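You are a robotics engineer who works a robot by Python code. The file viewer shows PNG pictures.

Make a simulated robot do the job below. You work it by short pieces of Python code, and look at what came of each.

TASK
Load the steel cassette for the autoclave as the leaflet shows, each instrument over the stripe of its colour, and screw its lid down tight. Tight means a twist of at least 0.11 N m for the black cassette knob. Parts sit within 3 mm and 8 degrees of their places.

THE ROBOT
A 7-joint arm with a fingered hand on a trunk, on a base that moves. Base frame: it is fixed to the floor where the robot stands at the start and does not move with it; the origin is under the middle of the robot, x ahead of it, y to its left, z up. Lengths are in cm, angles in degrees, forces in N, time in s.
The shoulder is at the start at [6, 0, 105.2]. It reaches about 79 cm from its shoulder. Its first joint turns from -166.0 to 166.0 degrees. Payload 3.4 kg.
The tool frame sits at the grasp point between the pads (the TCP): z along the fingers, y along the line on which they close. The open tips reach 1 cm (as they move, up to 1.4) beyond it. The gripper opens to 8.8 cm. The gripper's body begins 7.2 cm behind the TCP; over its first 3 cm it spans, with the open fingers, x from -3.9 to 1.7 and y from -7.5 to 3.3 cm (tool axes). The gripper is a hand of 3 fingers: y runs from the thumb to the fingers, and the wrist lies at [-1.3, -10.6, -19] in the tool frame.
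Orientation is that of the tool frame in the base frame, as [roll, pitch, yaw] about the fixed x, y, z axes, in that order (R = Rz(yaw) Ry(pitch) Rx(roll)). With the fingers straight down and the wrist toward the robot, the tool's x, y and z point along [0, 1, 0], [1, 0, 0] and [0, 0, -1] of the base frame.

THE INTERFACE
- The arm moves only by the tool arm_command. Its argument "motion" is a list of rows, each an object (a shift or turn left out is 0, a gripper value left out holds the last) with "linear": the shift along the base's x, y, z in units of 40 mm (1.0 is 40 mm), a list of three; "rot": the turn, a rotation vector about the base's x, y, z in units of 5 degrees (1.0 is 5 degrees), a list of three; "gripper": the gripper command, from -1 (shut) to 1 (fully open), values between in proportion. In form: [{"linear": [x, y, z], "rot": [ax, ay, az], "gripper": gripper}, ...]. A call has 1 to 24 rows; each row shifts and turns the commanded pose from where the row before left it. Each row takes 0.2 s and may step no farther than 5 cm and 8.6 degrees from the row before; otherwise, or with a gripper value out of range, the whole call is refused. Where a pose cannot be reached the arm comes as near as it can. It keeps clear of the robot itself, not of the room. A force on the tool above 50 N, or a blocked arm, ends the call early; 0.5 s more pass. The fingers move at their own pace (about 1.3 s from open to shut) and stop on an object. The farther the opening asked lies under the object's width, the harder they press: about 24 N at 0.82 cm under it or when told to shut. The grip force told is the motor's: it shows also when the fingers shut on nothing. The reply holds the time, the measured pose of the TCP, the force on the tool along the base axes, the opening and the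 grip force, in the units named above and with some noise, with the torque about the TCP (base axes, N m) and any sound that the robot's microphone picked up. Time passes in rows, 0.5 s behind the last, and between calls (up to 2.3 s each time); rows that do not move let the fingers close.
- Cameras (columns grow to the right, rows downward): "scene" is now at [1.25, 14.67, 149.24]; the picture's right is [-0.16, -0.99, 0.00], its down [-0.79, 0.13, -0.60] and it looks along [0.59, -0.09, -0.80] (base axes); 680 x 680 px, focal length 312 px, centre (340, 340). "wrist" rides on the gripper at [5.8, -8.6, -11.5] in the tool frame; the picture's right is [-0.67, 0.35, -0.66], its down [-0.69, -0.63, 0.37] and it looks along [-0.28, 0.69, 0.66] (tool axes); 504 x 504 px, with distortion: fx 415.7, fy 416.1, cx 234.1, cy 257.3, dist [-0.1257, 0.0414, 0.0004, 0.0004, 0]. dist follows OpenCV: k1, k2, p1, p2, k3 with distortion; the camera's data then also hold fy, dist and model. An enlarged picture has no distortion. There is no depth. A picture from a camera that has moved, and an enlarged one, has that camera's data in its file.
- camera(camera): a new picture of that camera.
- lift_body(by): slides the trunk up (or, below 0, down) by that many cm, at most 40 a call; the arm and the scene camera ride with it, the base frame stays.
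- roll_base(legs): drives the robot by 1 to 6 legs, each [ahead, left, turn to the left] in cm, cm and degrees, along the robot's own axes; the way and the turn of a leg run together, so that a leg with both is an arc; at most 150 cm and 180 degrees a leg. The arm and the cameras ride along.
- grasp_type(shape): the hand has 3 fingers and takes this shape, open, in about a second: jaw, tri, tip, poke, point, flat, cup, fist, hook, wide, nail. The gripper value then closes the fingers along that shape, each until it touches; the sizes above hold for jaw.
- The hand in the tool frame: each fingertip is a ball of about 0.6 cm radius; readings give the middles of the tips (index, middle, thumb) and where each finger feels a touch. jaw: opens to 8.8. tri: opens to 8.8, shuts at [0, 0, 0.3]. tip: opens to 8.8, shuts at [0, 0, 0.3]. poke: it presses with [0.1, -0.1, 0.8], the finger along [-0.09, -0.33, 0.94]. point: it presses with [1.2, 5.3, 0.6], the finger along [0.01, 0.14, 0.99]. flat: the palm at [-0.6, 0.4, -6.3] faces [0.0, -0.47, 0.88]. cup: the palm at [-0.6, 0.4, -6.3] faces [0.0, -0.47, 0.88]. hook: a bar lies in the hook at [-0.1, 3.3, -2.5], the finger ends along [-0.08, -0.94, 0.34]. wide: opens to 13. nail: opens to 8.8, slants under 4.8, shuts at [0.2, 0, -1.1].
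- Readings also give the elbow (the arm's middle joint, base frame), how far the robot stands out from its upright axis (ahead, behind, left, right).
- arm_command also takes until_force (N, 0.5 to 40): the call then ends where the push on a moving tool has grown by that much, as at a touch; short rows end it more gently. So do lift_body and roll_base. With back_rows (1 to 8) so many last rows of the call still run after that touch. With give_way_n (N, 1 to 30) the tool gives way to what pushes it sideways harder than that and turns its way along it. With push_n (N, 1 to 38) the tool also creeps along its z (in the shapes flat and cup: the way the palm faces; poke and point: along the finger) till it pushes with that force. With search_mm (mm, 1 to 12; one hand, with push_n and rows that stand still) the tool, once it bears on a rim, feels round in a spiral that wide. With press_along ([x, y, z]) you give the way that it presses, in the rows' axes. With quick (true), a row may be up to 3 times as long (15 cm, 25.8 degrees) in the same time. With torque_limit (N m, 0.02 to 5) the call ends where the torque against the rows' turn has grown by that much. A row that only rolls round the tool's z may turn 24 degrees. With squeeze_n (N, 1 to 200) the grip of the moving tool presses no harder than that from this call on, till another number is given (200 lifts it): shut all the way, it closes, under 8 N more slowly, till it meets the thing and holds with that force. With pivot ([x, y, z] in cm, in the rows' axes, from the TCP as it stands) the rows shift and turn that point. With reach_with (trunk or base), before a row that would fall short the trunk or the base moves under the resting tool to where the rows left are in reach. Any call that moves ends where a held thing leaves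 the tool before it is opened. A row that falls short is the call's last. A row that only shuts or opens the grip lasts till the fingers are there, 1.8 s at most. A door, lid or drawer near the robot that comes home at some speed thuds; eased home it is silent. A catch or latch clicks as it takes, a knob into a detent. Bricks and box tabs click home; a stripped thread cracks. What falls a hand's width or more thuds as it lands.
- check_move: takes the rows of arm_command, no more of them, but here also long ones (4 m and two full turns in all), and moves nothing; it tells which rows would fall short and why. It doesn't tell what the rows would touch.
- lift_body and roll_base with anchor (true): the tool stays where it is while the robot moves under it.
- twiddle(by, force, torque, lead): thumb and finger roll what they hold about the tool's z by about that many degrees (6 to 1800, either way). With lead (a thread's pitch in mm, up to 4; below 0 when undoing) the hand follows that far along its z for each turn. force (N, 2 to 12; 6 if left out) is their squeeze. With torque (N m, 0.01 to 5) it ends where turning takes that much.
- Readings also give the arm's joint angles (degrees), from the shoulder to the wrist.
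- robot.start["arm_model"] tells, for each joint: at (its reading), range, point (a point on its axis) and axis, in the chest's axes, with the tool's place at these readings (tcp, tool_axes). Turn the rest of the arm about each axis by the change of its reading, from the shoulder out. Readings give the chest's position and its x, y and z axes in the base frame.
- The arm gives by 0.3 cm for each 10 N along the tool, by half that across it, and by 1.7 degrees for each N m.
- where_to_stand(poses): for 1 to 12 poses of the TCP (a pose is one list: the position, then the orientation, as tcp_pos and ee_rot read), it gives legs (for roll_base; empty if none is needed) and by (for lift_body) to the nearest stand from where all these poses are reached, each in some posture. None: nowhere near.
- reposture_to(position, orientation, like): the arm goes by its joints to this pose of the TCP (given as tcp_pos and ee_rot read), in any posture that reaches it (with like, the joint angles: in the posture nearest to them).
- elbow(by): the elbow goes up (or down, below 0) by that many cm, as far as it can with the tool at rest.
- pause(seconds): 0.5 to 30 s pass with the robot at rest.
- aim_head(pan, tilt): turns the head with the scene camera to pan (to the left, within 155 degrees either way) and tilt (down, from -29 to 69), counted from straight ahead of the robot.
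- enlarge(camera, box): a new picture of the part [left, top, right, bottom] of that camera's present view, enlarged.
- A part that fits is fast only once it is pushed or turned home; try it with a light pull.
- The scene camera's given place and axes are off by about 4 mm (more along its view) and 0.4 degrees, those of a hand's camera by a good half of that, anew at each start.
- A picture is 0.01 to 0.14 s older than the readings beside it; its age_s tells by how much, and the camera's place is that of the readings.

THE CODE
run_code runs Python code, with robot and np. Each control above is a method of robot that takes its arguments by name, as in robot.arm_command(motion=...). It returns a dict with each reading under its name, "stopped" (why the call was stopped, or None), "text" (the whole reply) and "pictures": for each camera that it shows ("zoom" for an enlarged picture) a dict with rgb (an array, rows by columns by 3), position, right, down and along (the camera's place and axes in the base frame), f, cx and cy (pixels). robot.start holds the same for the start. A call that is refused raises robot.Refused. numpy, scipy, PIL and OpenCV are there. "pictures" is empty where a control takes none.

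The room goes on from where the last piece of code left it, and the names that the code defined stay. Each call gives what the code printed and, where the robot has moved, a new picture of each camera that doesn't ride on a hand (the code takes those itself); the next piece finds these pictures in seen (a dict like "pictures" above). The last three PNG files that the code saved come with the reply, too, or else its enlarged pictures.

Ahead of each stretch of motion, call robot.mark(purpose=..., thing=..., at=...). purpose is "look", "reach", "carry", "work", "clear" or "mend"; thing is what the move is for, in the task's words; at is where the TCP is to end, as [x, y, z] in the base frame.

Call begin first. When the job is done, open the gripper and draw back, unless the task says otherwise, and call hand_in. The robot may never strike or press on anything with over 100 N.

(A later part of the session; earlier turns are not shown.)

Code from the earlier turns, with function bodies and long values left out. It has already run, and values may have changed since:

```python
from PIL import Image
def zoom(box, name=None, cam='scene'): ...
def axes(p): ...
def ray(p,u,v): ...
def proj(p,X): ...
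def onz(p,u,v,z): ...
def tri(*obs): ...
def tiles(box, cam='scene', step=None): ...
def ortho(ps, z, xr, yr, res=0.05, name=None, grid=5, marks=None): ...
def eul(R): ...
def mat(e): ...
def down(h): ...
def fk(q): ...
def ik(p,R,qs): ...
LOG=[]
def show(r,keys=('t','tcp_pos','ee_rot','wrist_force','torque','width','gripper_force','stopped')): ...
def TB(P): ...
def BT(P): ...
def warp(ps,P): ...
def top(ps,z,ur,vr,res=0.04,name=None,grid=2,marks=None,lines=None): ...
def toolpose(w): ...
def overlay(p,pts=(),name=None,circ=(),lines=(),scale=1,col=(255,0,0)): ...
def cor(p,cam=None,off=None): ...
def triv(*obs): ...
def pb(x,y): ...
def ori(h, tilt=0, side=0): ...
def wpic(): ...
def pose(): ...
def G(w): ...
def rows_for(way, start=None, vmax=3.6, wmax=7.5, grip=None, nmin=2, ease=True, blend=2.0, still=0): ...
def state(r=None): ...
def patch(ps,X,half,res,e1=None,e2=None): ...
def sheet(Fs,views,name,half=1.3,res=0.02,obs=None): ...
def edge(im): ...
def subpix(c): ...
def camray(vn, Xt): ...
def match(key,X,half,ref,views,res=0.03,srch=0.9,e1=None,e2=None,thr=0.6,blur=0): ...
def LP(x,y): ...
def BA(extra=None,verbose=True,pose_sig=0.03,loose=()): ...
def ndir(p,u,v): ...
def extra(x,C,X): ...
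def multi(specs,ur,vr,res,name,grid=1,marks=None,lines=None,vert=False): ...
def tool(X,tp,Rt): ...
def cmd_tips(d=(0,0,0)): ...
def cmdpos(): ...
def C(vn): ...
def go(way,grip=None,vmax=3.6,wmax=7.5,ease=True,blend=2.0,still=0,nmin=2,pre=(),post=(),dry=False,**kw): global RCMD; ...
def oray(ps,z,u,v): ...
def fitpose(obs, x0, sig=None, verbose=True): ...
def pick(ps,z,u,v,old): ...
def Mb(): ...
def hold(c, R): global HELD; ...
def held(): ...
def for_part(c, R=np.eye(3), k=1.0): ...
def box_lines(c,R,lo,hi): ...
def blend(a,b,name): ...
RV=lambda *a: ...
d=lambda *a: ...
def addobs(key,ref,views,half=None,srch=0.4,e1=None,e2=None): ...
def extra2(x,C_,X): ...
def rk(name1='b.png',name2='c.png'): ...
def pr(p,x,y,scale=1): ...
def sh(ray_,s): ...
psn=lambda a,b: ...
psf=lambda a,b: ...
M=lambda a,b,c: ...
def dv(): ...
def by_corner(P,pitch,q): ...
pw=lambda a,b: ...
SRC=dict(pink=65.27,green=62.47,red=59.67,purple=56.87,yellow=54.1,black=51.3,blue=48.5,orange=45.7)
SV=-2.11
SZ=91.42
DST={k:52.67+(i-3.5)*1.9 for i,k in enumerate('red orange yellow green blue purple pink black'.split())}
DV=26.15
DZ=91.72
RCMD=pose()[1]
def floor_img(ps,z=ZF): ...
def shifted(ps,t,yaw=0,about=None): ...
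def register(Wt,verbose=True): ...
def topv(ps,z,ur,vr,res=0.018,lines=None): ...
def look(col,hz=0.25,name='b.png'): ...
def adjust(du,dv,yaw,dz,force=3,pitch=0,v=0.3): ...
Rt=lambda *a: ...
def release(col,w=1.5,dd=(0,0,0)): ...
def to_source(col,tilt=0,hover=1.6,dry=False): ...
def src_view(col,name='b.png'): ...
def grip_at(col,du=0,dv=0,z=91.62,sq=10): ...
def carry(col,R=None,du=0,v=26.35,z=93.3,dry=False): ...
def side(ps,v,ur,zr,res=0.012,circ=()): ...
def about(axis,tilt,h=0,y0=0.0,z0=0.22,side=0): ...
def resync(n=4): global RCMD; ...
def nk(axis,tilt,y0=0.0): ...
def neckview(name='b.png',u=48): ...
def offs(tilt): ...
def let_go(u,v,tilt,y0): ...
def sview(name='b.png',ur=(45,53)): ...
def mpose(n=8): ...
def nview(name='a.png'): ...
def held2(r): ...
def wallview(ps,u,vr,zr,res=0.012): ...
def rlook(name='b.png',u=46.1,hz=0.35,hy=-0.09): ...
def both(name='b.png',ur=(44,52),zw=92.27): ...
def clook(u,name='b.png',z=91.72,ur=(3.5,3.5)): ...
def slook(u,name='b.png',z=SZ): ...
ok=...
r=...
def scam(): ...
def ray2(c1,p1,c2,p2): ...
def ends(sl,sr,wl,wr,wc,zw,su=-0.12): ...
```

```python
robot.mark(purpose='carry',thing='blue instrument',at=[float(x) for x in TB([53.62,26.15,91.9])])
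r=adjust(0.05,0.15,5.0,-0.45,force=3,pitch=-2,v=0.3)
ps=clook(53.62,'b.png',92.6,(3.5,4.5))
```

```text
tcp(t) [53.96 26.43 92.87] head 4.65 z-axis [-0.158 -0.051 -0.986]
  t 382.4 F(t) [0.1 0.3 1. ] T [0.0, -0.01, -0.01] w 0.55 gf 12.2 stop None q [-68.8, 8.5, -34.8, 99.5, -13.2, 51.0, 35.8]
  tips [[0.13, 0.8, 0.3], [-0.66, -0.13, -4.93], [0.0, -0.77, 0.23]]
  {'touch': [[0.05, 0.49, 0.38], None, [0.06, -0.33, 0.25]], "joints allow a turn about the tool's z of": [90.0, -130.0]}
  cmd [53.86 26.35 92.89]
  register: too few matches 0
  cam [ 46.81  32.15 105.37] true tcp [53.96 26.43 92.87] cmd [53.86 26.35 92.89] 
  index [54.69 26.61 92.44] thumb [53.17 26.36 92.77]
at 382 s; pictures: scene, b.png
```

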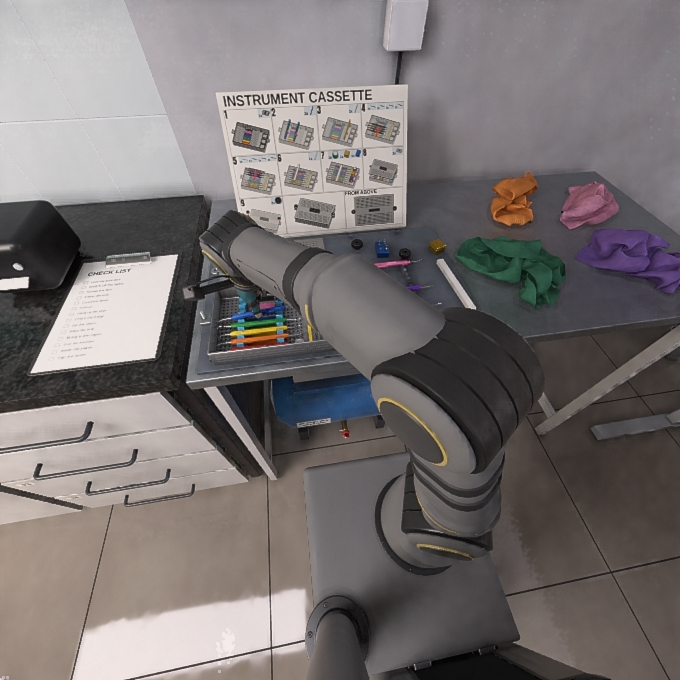

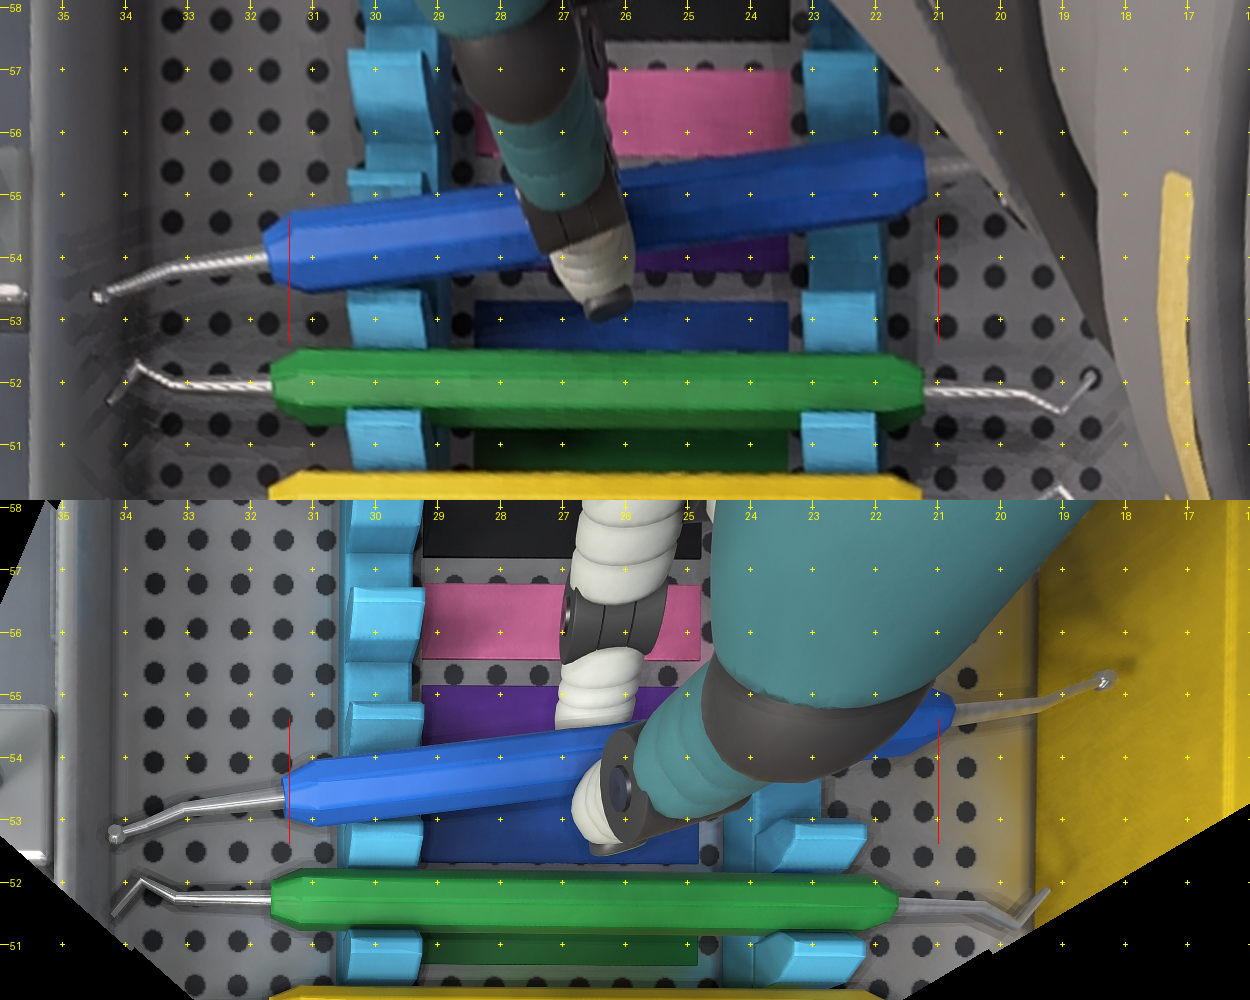

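```python
o=np.array([-0.3,-0.1])
wc=np.array([46.81,32.15,105.37])+np.r_[o,0]
ends((54.05,31.75),(55.3,21.2),np.array((53.42,31.45))+o,np.array((54.72,20.72))+o,wc,92.6,-0.15)
ends((51.97,31.65),(51.85,21.25),np.array((51.74,31.66))+o,np.array((51.67,21.63))+o,wc,92.6,-0.15)
for r_ in LOG[-6:]: print(r_['t'],r_['fingertips'],r_.get('touch'),r_['gripper_force'])
```

```text
L [52.99 31.4  92.77] 0.1 R [54.05 21.08 93.03] 0.19 centre [53.52 26.24 92.9 ] len 10.37 needs yaw -5.9 pitch 1.4
L [51.68 31.56 91.92] 0.08 R [51.48 21.19 92.1 ] 0.17 centre [51.58 26.38 92.01] len 10.38 needs yaw 1.1 pitch 1.0
370.4 [[0.15, 0.05, 0.29], [-0.76, -0.27, -4.62], [-0.08, -0.63, 0.3]] None 4.1
374.0 [[0.07, 1.3, 0.32], [-0.7, -0.28, -3.98], [0.08, -1.39, 0.32]] None 0.1
375.9 [[0.07, 1.3, 0.32], [-0.7, -0.28, -3.98], [0.08, -1.39, 0.32]] None 0.1
377.1 [[0.5, 0.85, 0.39], [-0.72, -0.24, -4.48], [0.21, -0.79, 0.2]] [[0.44, 0.51, 0.37], None, [0.22, -0.4, 0.21]] 12.5
380.6 [[0.13, 0.8, 0.3], [-0.66, -0.13, -4.93], [0.1, -0.8, 0.26]] [[0.14, 0.45, 0.33], None, [0.07, -0.36, 0.19]] 11.5
382.4 [[0.13, 0.8, 0.3], [-0.66, -0.13, -4.93], [0.0, -0.77, 0.23]] [[0.05, 0.49, 0.38], None, [0.06, -0.33, 0.25]] 12.2
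at 382 s; pictures: none, as the robot has not moved
```

```python
p=BT(cmdpos()); R=Rt(0.5,0,-6)@RCMD
r=go([(p+[0,-0.05,-0.05],R),(p+[0,-0.05,-0.45],None)],vmax=0.25,wmax=1.2,ease=False,blend=0.03,until_force=3)
ps=clook(53.62,'b.png',92.2,(3.5,4.5))
```

```text
tcp(t) [53.83 26.23 92.41] head -0.81 z-axis [-0.16  -0.031 -0.987]
  t 384.2 F(t) [-0.8  0.2  0.8] T [0.0, -0.04, -0.05] w 0.55 gf 11.9 stop None q [-69.8, 9.0, -35.3, 99.8, -15.6, 51.9, 43.1]
  tips [[0.13, 0.8, 0.3], [-0.66, -0.13, -4.93], [0.0, -0.77, 0.23]]
  {'touch': [[0.12, 0.45, 0.33], None, [0.04, -0.36, 0.24]], "joints allow a turn about the tool's z of": [90.0, -140.0]}
  cmd [53.85 26.3  92.42]
  register [-0.21 -0.1  -0.08  0.36] n 174 mad 0.005
  cam [ 46.99  32.41 104.86] true tcp [53.61 26.13 92.33] cmd [53.85 26.3  92.42] 
  index [54.36 26.24 91.9 ] thumb [52.82 26.13 92.23]
at 384 s; pictures: scene, b.png
```

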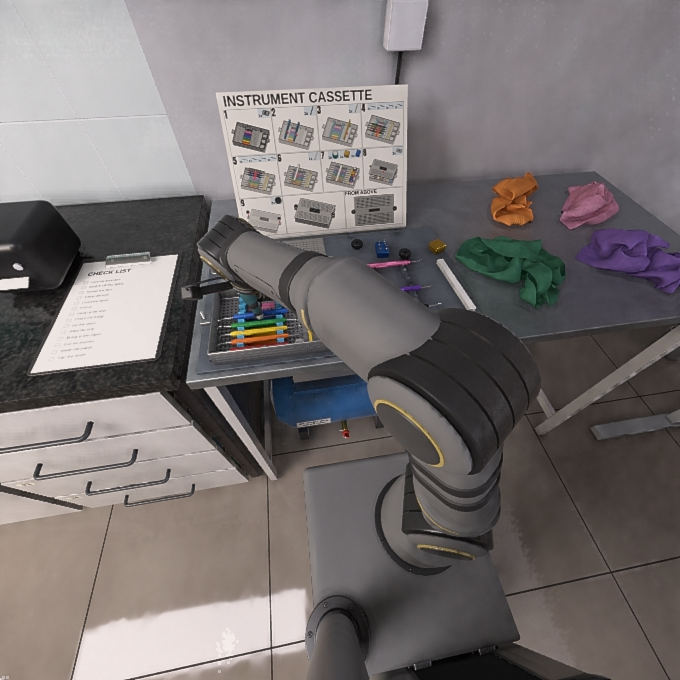

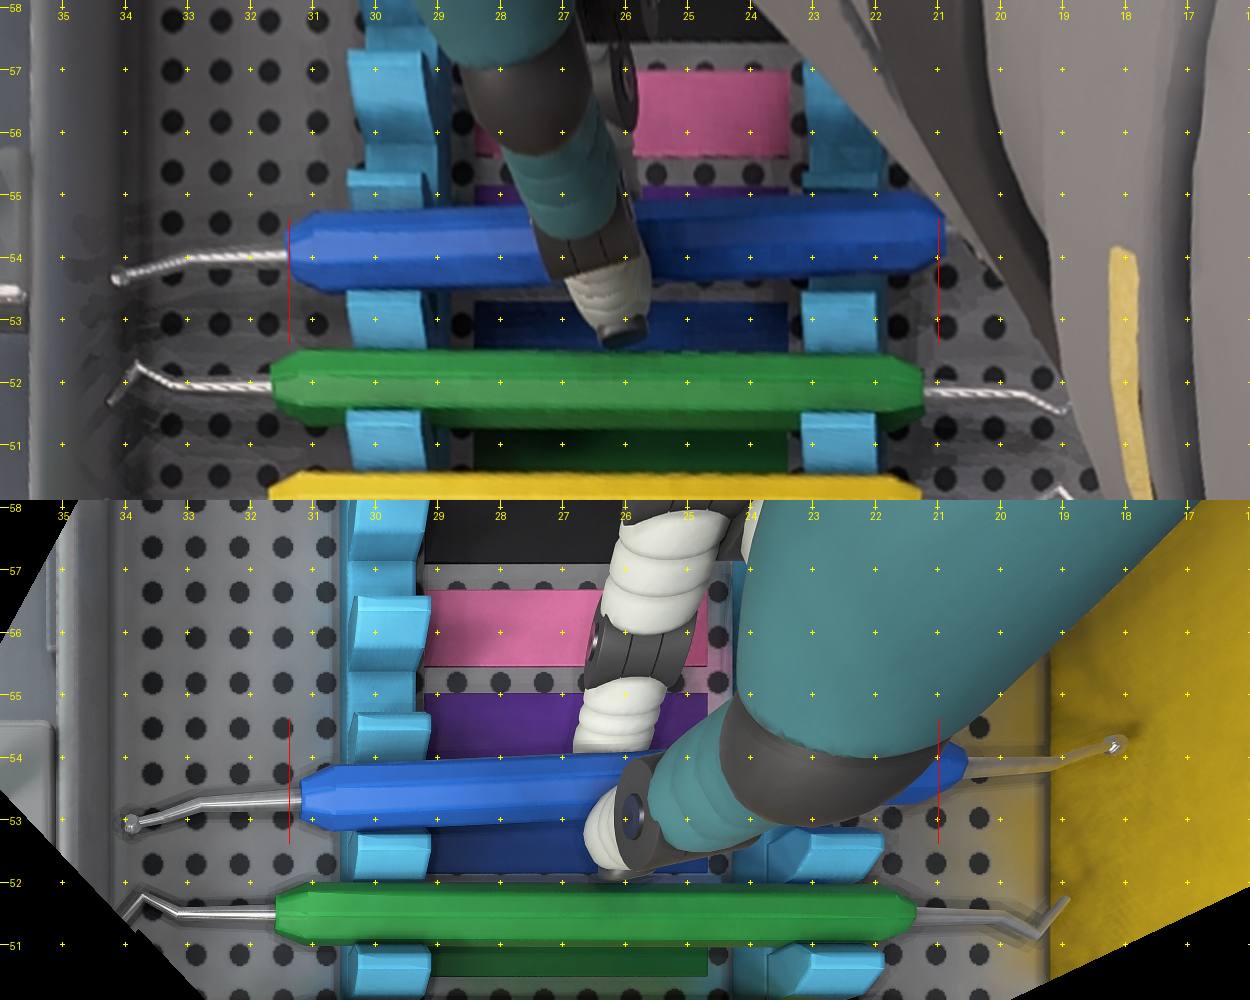

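```python
p=BT(cmdpos()); R=Rt(0,0,-2)@RCMD
r=go([(p+[0.03,0.08,-0.05],R),(p+[0.03,0.08,-0.5],None)],vmax=0.15,wmax=1.2,ease=False,blend=0.03,until_force=3)
ps=clook(53.62,'b.png',91.8,(3.5,4.5))
```

```text
tcp(t) [54.   26.47 92.09] head -2.72 z-axis [-0.159 -0.029 -0.987]
  t 385.7 F(t) [ 2.5 -0.3  1.4] T [-0.01, 0.02, -0.01] w 0.41 gf 11.3 stop None q [-70.1, 10.1, -35.3, 99.5, -16.0, 52.2, 45.7]
  tips [[0.13, 0.8, 0.3], [-0.66, -0.13, -4.93], [-0.01, -0.83, 0.32]]
  {'touch': [[0.08, 0.45, 0.34], None, [-0.01, -0.46, 0.26]], "joints allow a turn about the tool's z of": [80.0, -150.0]}
  cmd [53.9  26.38 91.91]
  register: too few matches 0
  cam [ 47.6   33.05 104.57] true tcp [54.   26.47 92.09] cmd [53.9  26.38 91.91] 
  index [54.75 26.56 91.66] thumb [53.13 26.49 91.9 ]
at 386 s; pictures: scene, b.png
```

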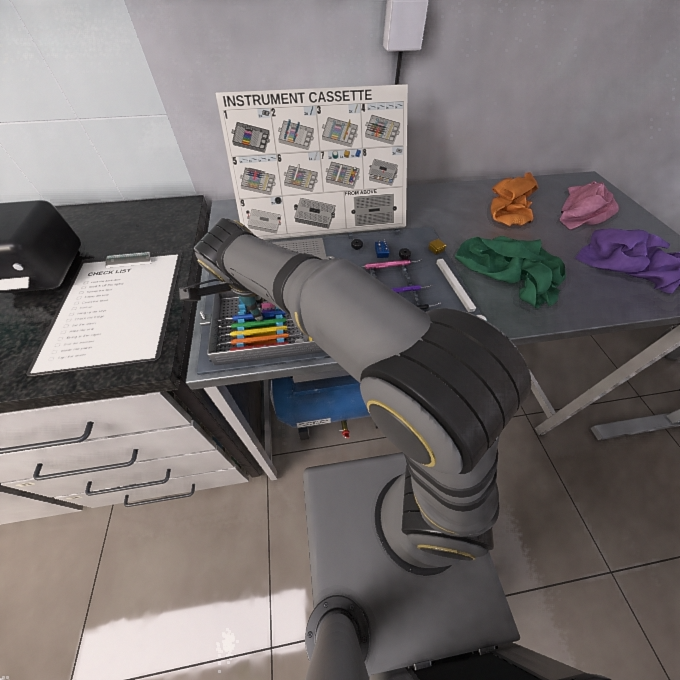

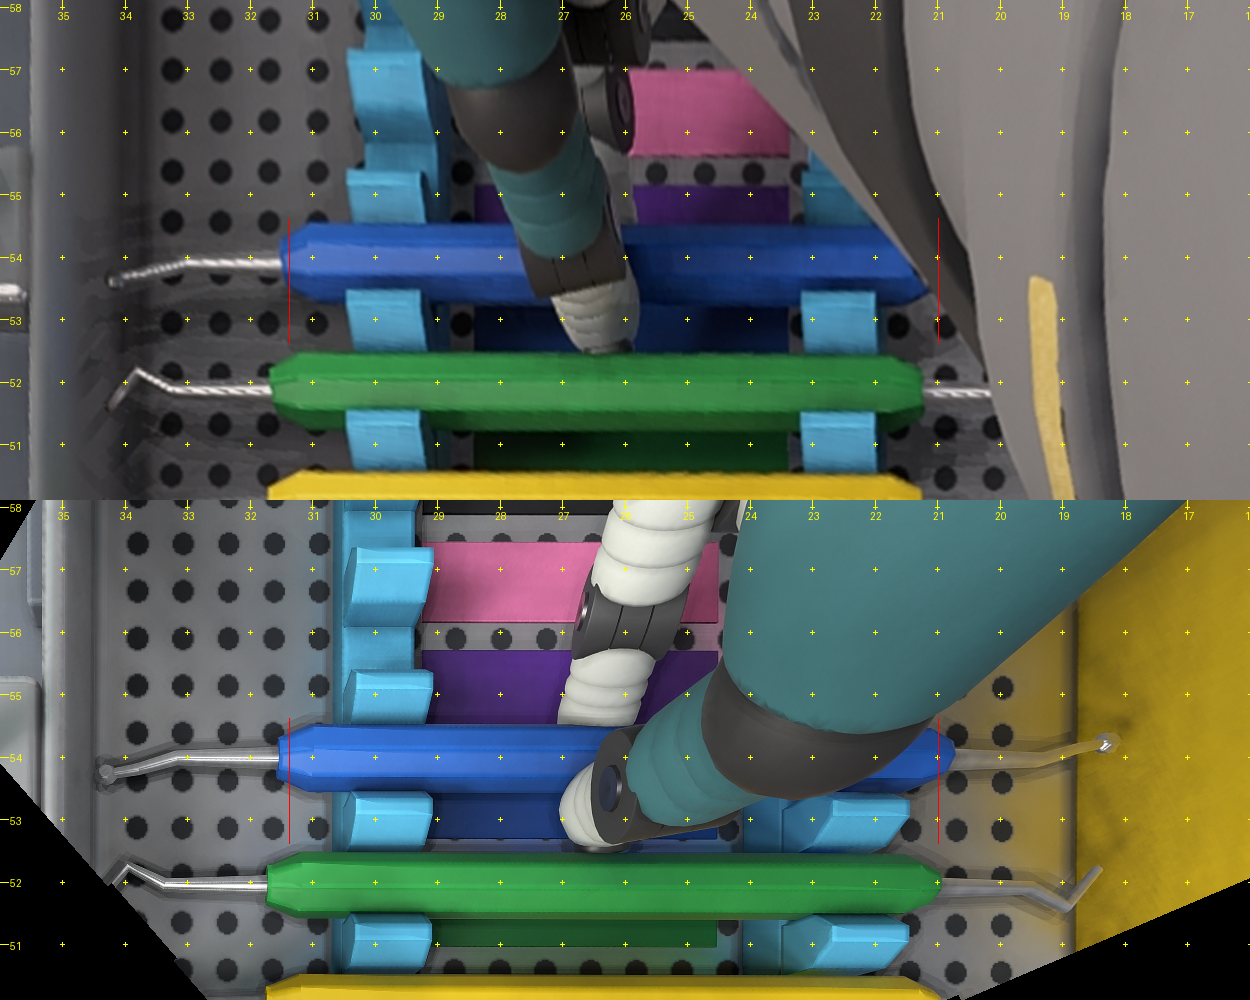

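```python
robot.mark(purpose='clear',thing='blue instrument',at=[float(x) for x in TB([54.5,26.35,92.1])])
rows=[{'linear':d(0.12,0,0.06),'gripper':G(0.9)},{'linear':d(0.17,0,0.04),'gripper':G(1.25)},{'linear':d(0.17,0,0.03),'gripper':G(1.6)},{'gripper':G(1.6)}]
r=robot.arm_command(motion=rows); state(r)
ps=clook(53.62,'b.png',91.72,(3.5,4.5))
```

```text
tcp(t) [54.37 26.49 92.06] head -3.26 z-axis [-0.167 -0.027 -0.986]
  t 387.0 F(t) [1.8 0.3 0.3] T [0.0, 0.02, 0.01] w 1.75 gf 0.2 stop None q [-72.7, 11.7, -39.5, 98.0, -13.2, 52.7, 43.5]
  tips [[0.14, 1.28, 0.28], [-0.66, -0.13, -4.93], [-0.01, -1.37, 0.25]]
  {'touch': [None, None, [0.2, -1.58, 0.37]], "joints allow a turn about the tool's z of": [80.0, -140.0]}
  register [-0.19 -0.27 -0.08  0.24] n 146 mad 0.006
  cam [ 47.91  32.83 104.52] true tcp [54.18 26.22 91.98] cmd [54.36 26.4  92.05] 
  index [55.4  26.28 91.49] thumb [52.79 26.28 91.96]
at 387 s; pictures: scene, b.png
```

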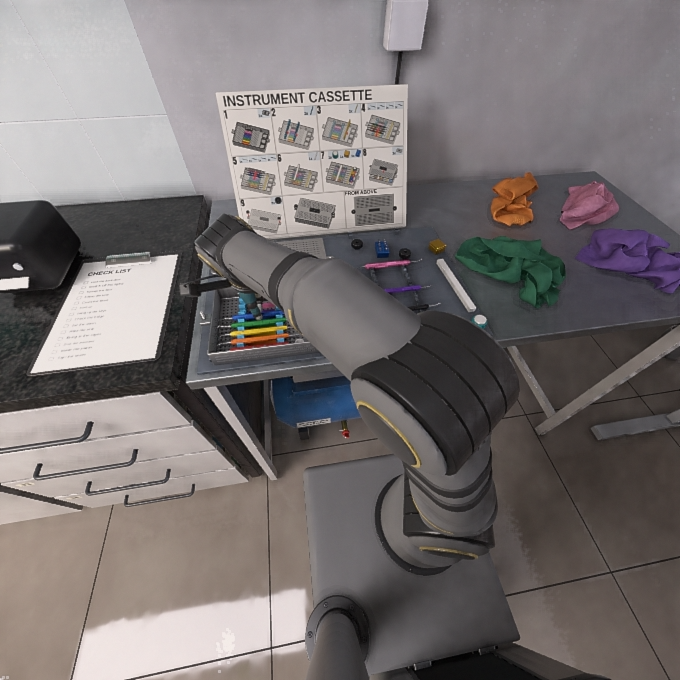

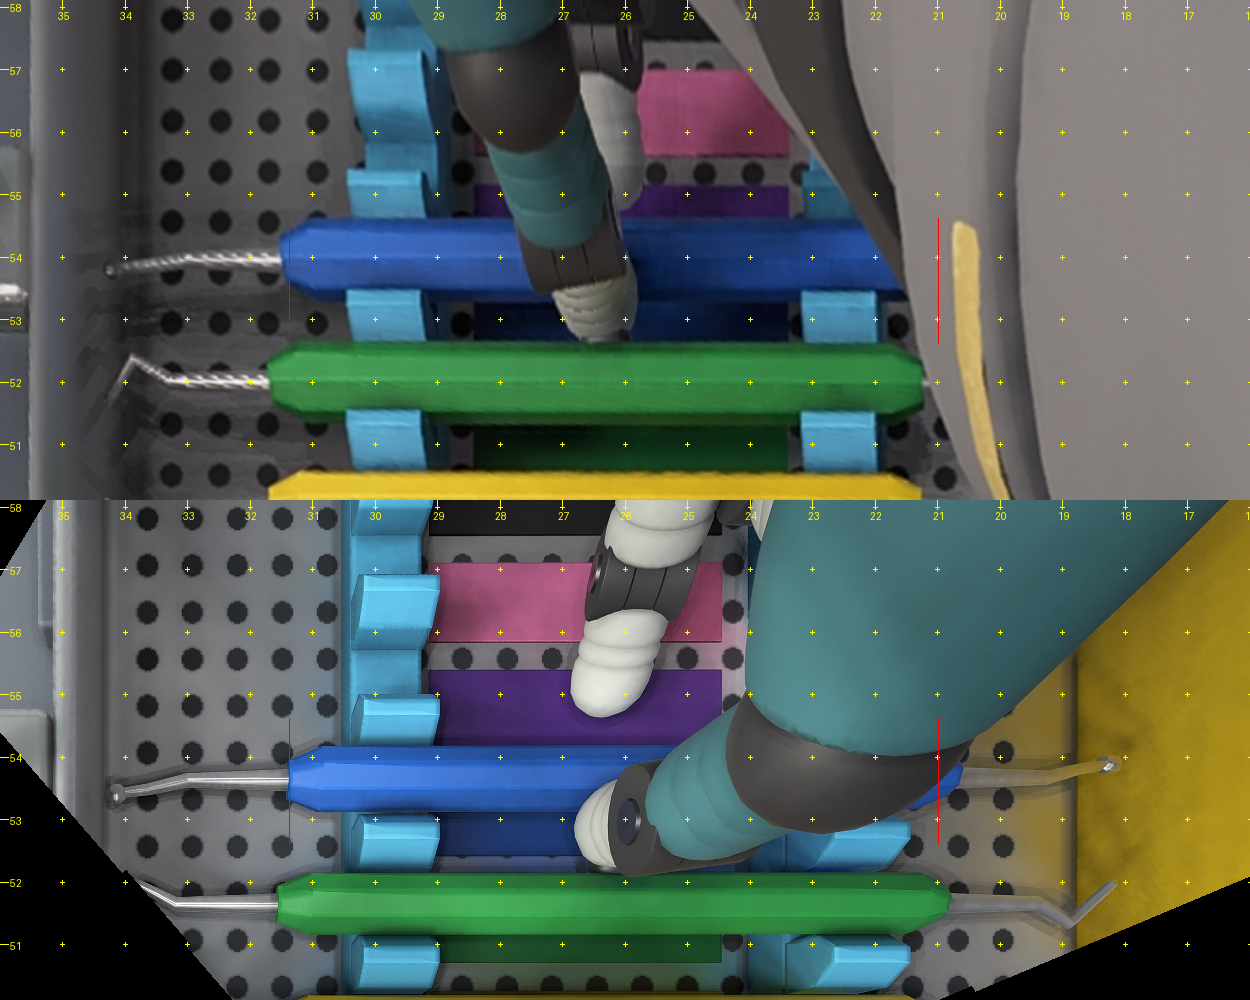

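```python
robot.mark(purpose='clear',thing='blue instrument',at=[float(x) for x in TB([54.7,24.6,94.5])])
rows=[{'linear':d(0.02,-0.25,0.02)},{'linear':d(0.01,-0.3,0.06)},{'linear':d(0.01,-0.3,0.08)},{'linear':d(0.02,-0.3,0.12)},{'linear':d(0.03,-0.25,0.2)},{'linear':d(0.06,-0.2,0.4)},{'linear':d(0.1,-0.1,0.7)},{'linear':d(0.1,-0.05,0.8)}]
r=robot.arm_command(motion=rows); state(r)
ps=clook(53.62,'b.png',91.72,(4.5,3.5))
```

```text
tcp(t) [54.7  24.72 94.36] head -3.28 z-axis [-0.168 -0.027 -0.985]
  t 389.1 F(t) [0.3 0.1 0.2] T [0.0, -0.02, -0.01] w 1.48 gf 0.1 stop None q [-71.4, 8.9, -39.9, 96.7, -13.8, 55.5, 40.9]
  tips [[0.09, 1.42, 0.33], [-0.65, -0.29, -4.08], [0.07, -1.44, 0.32]]
  {"joints allow a turn about the tool's z of": [80.0, -140.0]}
  register [-0.19 -0.11 -0.22  0.32] n 182 mad 0.005
  cam [ 48.24  31.22 106.68] true tcp [54.51 24.61 94.14] cmd [54.69 24.6  94.42] 
  index [55.86 24.61 93.57] thumb [53.04 24.75 94.06]
at 389 s; pictures: scene, b.png
```

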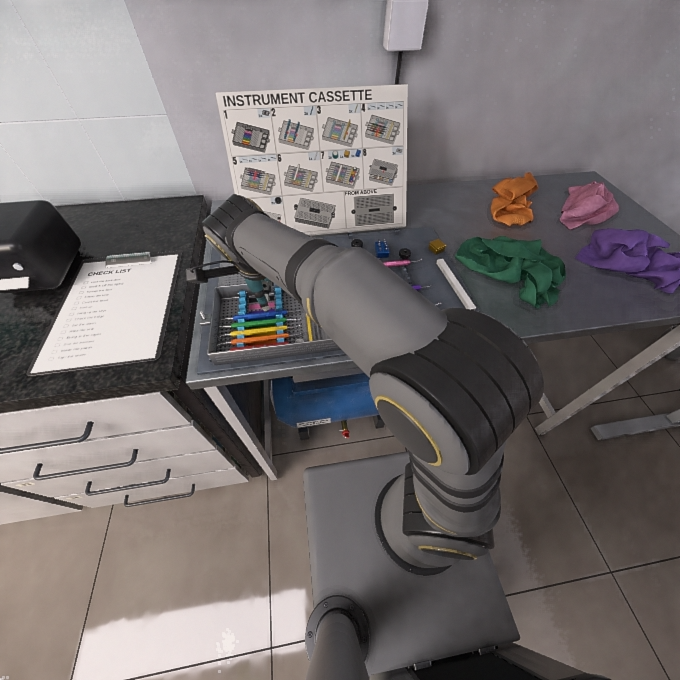

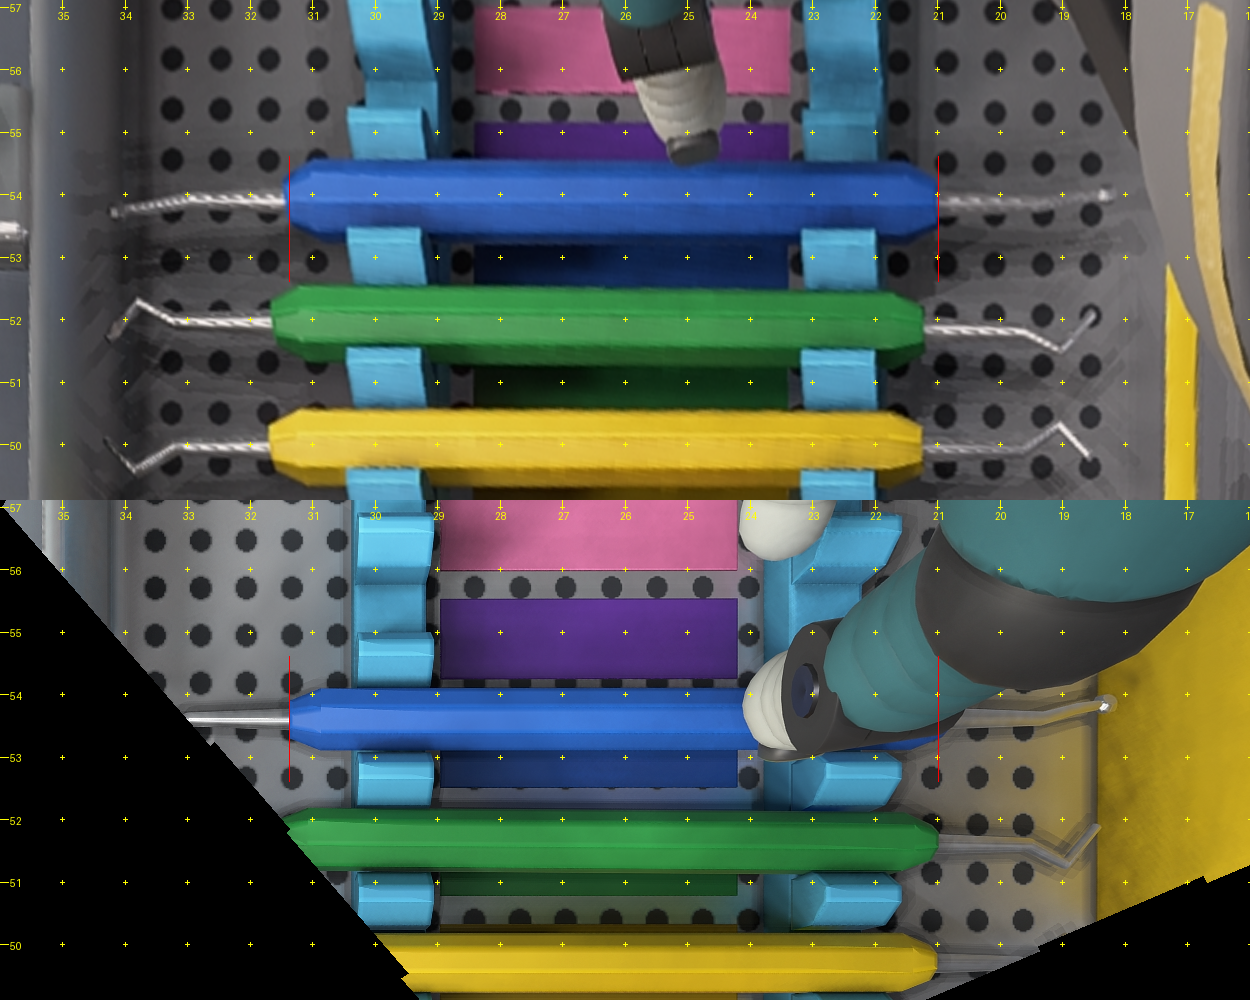

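```python
St=tiles([205,290,315,360]); Sp=cor(St)
a=topv(Sp,91.72,(48.5,55.5),(27,35),0.008); b=topv(ps,91.72,(48.5,55.5),(17,31),0.01)
Image.fromarray(a).save('a.png'); Image.fromarray(b).save('b.png')
```

```text
at 389 s; pictures: a.png, b.png
```

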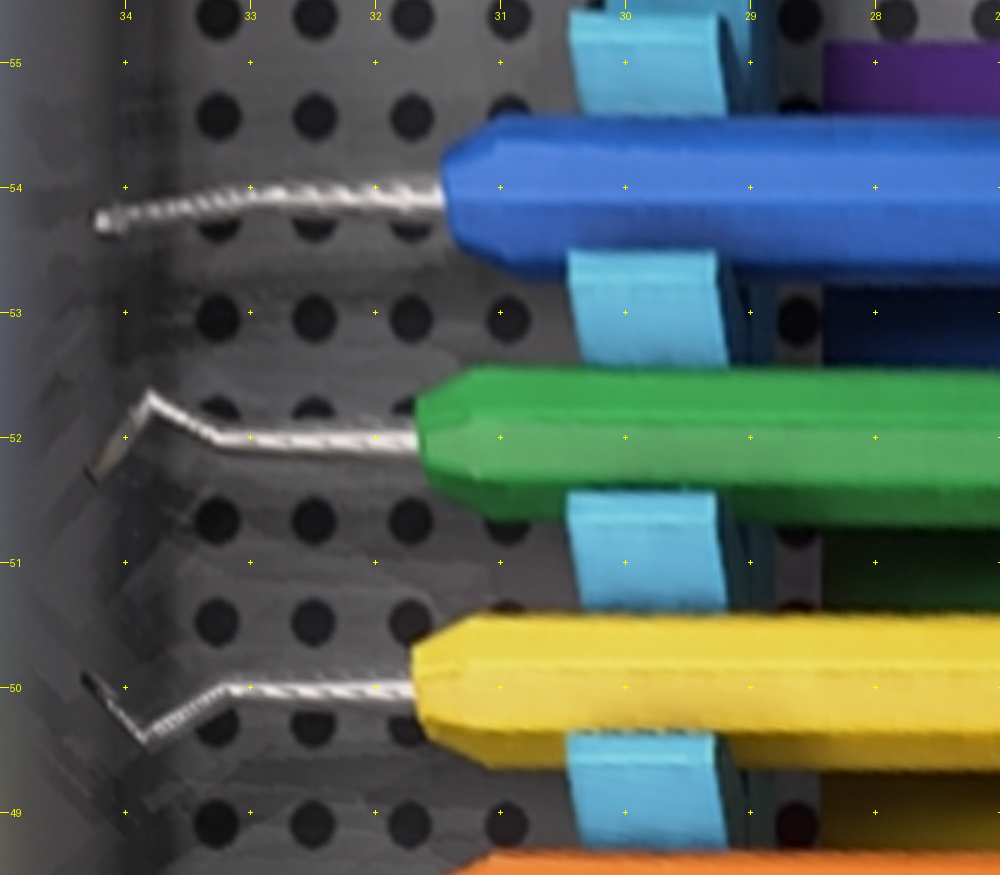

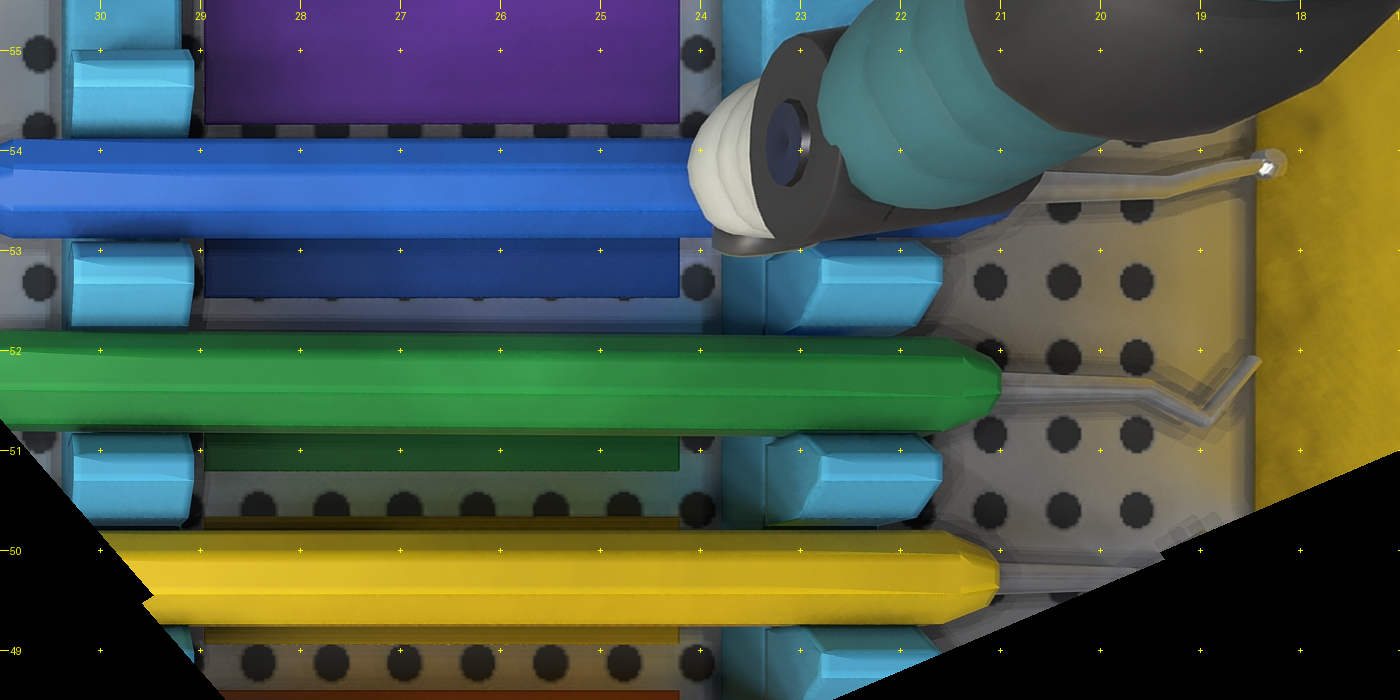

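```python
import linecache
ks=[k for k in linecache.cache if not k.startswith('/')]
print(len(ks),ks[-3:])
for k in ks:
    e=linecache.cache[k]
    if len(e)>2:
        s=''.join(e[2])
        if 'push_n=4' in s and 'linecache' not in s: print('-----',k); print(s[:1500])
```

```text
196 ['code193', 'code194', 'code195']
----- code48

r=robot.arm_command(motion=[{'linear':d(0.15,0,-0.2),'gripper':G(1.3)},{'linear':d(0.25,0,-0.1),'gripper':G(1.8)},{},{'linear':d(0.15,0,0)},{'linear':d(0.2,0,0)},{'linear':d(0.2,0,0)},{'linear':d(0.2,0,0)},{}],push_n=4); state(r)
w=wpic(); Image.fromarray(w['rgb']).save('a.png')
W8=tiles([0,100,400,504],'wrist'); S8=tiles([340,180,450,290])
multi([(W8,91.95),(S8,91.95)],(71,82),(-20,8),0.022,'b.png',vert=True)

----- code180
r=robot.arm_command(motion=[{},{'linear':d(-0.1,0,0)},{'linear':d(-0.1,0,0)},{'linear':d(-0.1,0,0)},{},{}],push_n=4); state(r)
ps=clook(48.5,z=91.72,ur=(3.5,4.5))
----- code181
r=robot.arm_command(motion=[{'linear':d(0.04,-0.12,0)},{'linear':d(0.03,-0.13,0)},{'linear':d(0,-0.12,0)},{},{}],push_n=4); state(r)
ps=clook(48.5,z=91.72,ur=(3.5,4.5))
at 389 s; pictures: none, as the robot has not moved
```

```python
def P6(pos,R): return [float(x) for x in TB(pos)]+[float(x) for x in eul(R)]
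for tilt in (-42,-36):
    p,R=about((51.27,-2.1-1.85,91.42),tilt); p2,R2=about((59.32,26.15-1.85,91.72),-32)
    print(tilt,p.round(2),robot.where_to_stand(poses=[P6(p,R),P6(p+[0,0,5],R)])['text'])
    print(robot.where_to_stand(poses=[P6(p,R),P6(p+[0,0,5],R),P6(p2,R2)])['text'])
r_=LOG[-1]; print(r_['elbow'],BT(r_['elbow']),r_['chest position'],r_['trunk travel left (down, up)'],r_['stands out'])
print(robot.start['arm_model'])
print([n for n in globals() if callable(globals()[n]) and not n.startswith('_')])
```

```text
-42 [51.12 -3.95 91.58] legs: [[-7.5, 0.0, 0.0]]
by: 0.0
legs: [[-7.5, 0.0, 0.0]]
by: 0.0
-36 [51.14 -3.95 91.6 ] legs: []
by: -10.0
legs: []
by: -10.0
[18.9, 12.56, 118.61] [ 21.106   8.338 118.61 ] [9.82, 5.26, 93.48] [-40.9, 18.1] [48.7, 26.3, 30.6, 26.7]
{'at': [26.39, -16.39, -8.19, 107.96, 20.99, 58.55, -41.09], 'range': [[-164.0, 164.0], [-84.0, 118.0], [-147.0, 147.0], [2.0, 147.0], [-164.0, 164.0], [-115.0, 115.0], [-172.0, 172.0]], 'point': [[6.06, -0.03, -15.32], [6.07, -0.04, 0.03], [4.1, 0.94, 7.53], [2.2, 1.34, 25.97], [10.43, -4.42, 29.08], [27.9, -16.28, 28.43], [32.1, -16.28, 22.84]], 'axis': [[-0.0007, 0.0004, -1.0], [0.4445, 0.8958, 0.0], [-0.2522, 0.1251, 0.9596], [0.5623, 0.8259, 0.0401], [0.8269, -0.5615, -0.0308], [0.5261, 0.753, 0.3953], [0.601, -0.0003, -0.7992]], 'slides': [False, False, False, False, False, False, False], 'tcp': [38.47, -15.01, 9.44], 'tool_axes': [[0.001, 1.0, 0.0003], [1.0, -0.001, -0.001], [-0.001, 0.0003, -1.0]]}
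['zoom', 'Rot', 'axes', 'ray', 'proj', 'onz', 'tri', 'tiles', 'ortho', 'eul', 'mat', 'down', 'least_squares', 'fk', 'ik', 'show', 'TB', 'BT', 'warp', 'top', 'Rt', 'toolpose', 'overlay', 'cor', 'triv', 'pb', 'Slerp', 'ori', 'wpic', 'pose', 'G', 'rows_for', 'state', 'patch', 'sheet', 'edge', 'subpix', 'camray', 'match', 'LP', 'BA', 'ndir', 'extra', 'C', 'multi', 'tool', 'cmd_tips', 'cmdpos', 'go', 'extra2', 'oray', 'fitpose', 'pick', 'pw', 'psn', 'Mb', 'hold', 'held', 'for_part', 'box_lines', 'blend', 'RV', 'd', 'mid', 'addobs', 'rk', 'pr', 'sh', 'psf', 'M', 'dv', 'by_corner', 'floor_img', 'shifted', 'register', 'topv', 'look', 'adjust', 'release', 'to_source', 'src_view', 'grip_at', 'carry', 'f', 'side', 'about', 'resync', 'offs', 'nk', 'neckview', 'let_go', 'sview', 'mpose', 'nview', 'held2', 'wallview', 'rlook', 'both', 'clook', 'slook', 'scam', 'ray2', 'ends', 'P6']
at 389 s; pictures: scene
```

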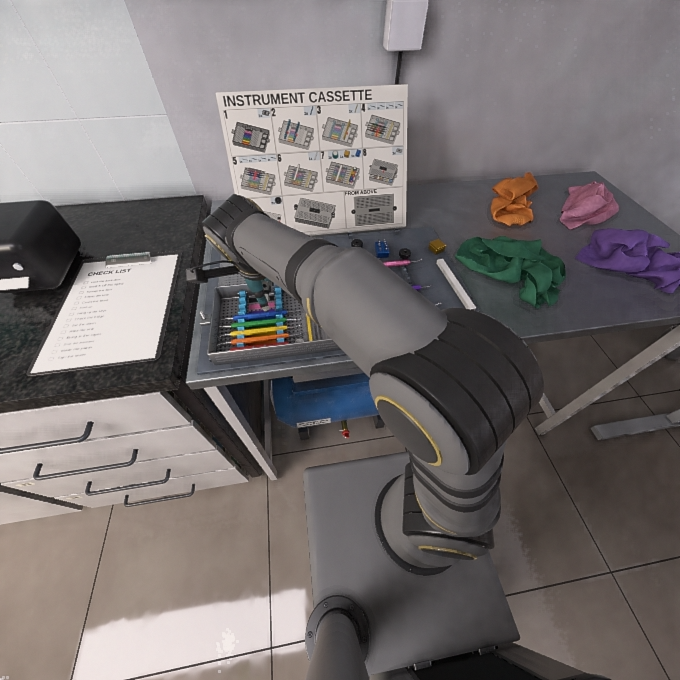

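```python
for dz in (10,14,18):
  for tilt in (-40,):
    p,R=about((51.27,-2.1-1.85,91.42+dz),tilt)
    way=[((54,24,98+dz),None),((52,3,99+dz),ori(0,-25)),(p+[-1.5,0,4],R),(p,None)]
    print(dz,tilt); go(way,dry=True,vmax=4.5,ease=False)
```

```text
10 -40
11 would fall short: row 11 (row 11: joint 4 at its end (1 is at the shoulder); short by 1.1 cm and 0.0 degrees; the last pose is in reach with the trunk moved by -5.0 cm; with reach_with the robot looks for a place from which the rows are in reach)
fingertips at the last pose, as now bent (base frame): [[52.1, 7.2, 102.2], [48.2, 5.6, 104.5], [49.9, 6.7, 100.4]]
14 -40
12 every row is in reach
fingertips at the last pose, as now bent (base frame): [[52.1, 7.1, 106.2], [48.2, 5.6, 108.5], [49.9, 6.7, 104.4]]
18 -40
13 every row is in reach
fingertips at the last pose, as now bent (base frame): [[52.1, 7.2, 110.2], [48.2, 5.6, 112.5], [49.9, 6.7, 108.4]]
at 389 s; pictures: scene
```

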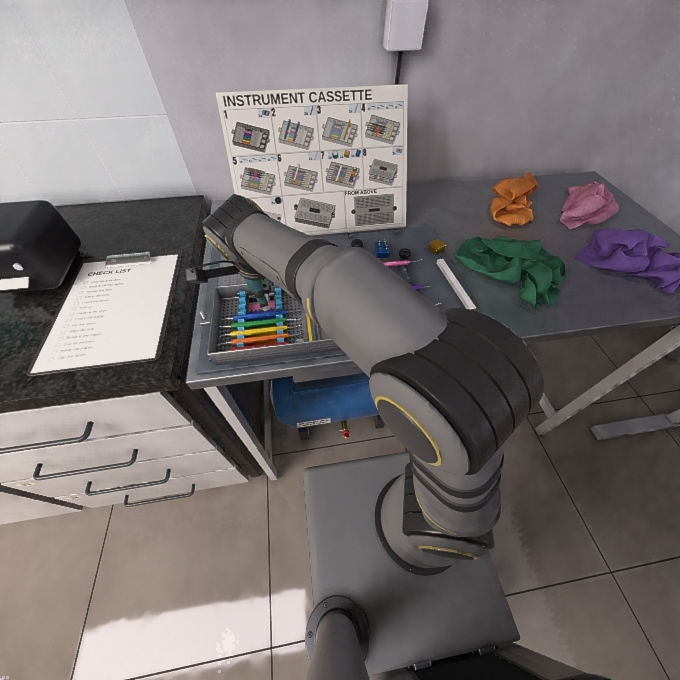

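```python
robot.mark(purpose='mend',thing='blue instrument',at=[float(x) for x in TB([53.7,25.0,92.9])])
r=go([((54.05,25.0,93.7),ori(0,-2))],vmax=0.5,wmax=4,grip=lambda s:0.0,still=2,squeeze_n=4)
r=go([((54.02,25.0,92.7),None)],vmax=0.15,ease=False,until_force=2.5)
if r['stopped']:
    resync()
    r=robot.arm_command(motion=[{},{'linear':d(-0.1,0,0)},{'linear':d(-0.1,0,0)},{'linear':d(-0.1,0,0)},{}],push_n=4); state(r)
ps=clook(53.62,'b.png',91.72,(4.5,3.5))
```

```text
tcp(t) [54.13 25.14 93.77] head 0.06 z-axis [ 0.029 -0.008 -1.   ]
  t 390.6 F(t) [ 0.2  0.8 -1.2] T [-0.05, -0.02, 0.0] w 0.0 gf 4.3 stop None q [-77.1, -0.4, -38.2, 109.6, -34.7, 44.4, 58.0]
  tips [[0.1, 0.47, 0.33], [-0.62, -0.32, -4.38], [0.0, -0.5, 0.24]]
  {'mean force': [-0.42, 0.21, 0.45], "joints allow a turn about the tool's z of": [100.0, -30.0]}
  cmd [54.11 25.05 93.63]
tcp(t) [53.94 24.96 92.83] head 0.15 z-axis [ 0.029 -0.01  -1.   ]
  t 400.2 F(t) [ 0.4 -0.4  2.1] T [0.03, -0.01, -0.01] w 0.0 gf 3.3 stop stopped in row 7: the force on the tool changed by as much as was asked; the commanded pose now lies on the row's line, as far along as the tool got q [-76.9, -0.3, -38.0, 111.2, -35.5, 43.0, 59.3]
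  tips [[0.1, 0.47, 0.33], [-0.62, -0.32, -4.38], [0.0, -0.5, 0.24]]
  {"joints allow a turn about the tool's z of": [110.0, -30.0], 'stopped in row 7': "the force on the tool changed by as much as was asked; the commanded pose now lies on the row's line, as far along as the tool got"}
  cmd [54.03 25.01 92.81]
tcp(t) [53.63 24.93 92.78] head 0.03 z-axis [ 0.029 -0.008 -1.   ]
  t 408.8 F(t) [ 0.2 -0.   2.7] T [0.01, 0.0, 0.0] w 0.0 gf 4.3 stop None q [-77.1, -0.8, -37.7, 111.8, -36.4, 43.1, 60.2]
  tips [[0.1, 0.47, 0.33], [-0.74, -0.37, -4.68], [0.0, -0.5, 0.24]]
  {"joints allow a turn about the tool's z of": [110.0, -30.0]}
  register [-0.07  0.01 -0.04  0.36] n 174 mad 0.005
  cam [ 44.6   30.82 103.93] true tcp [53.56 24.94 92.74] cmd [53.73 25.07 92.64] 
  index [54.04 25.03 92.42] thumb [53.07 24.93 92.49]
at 409 s; pictures: scene, b.png
```

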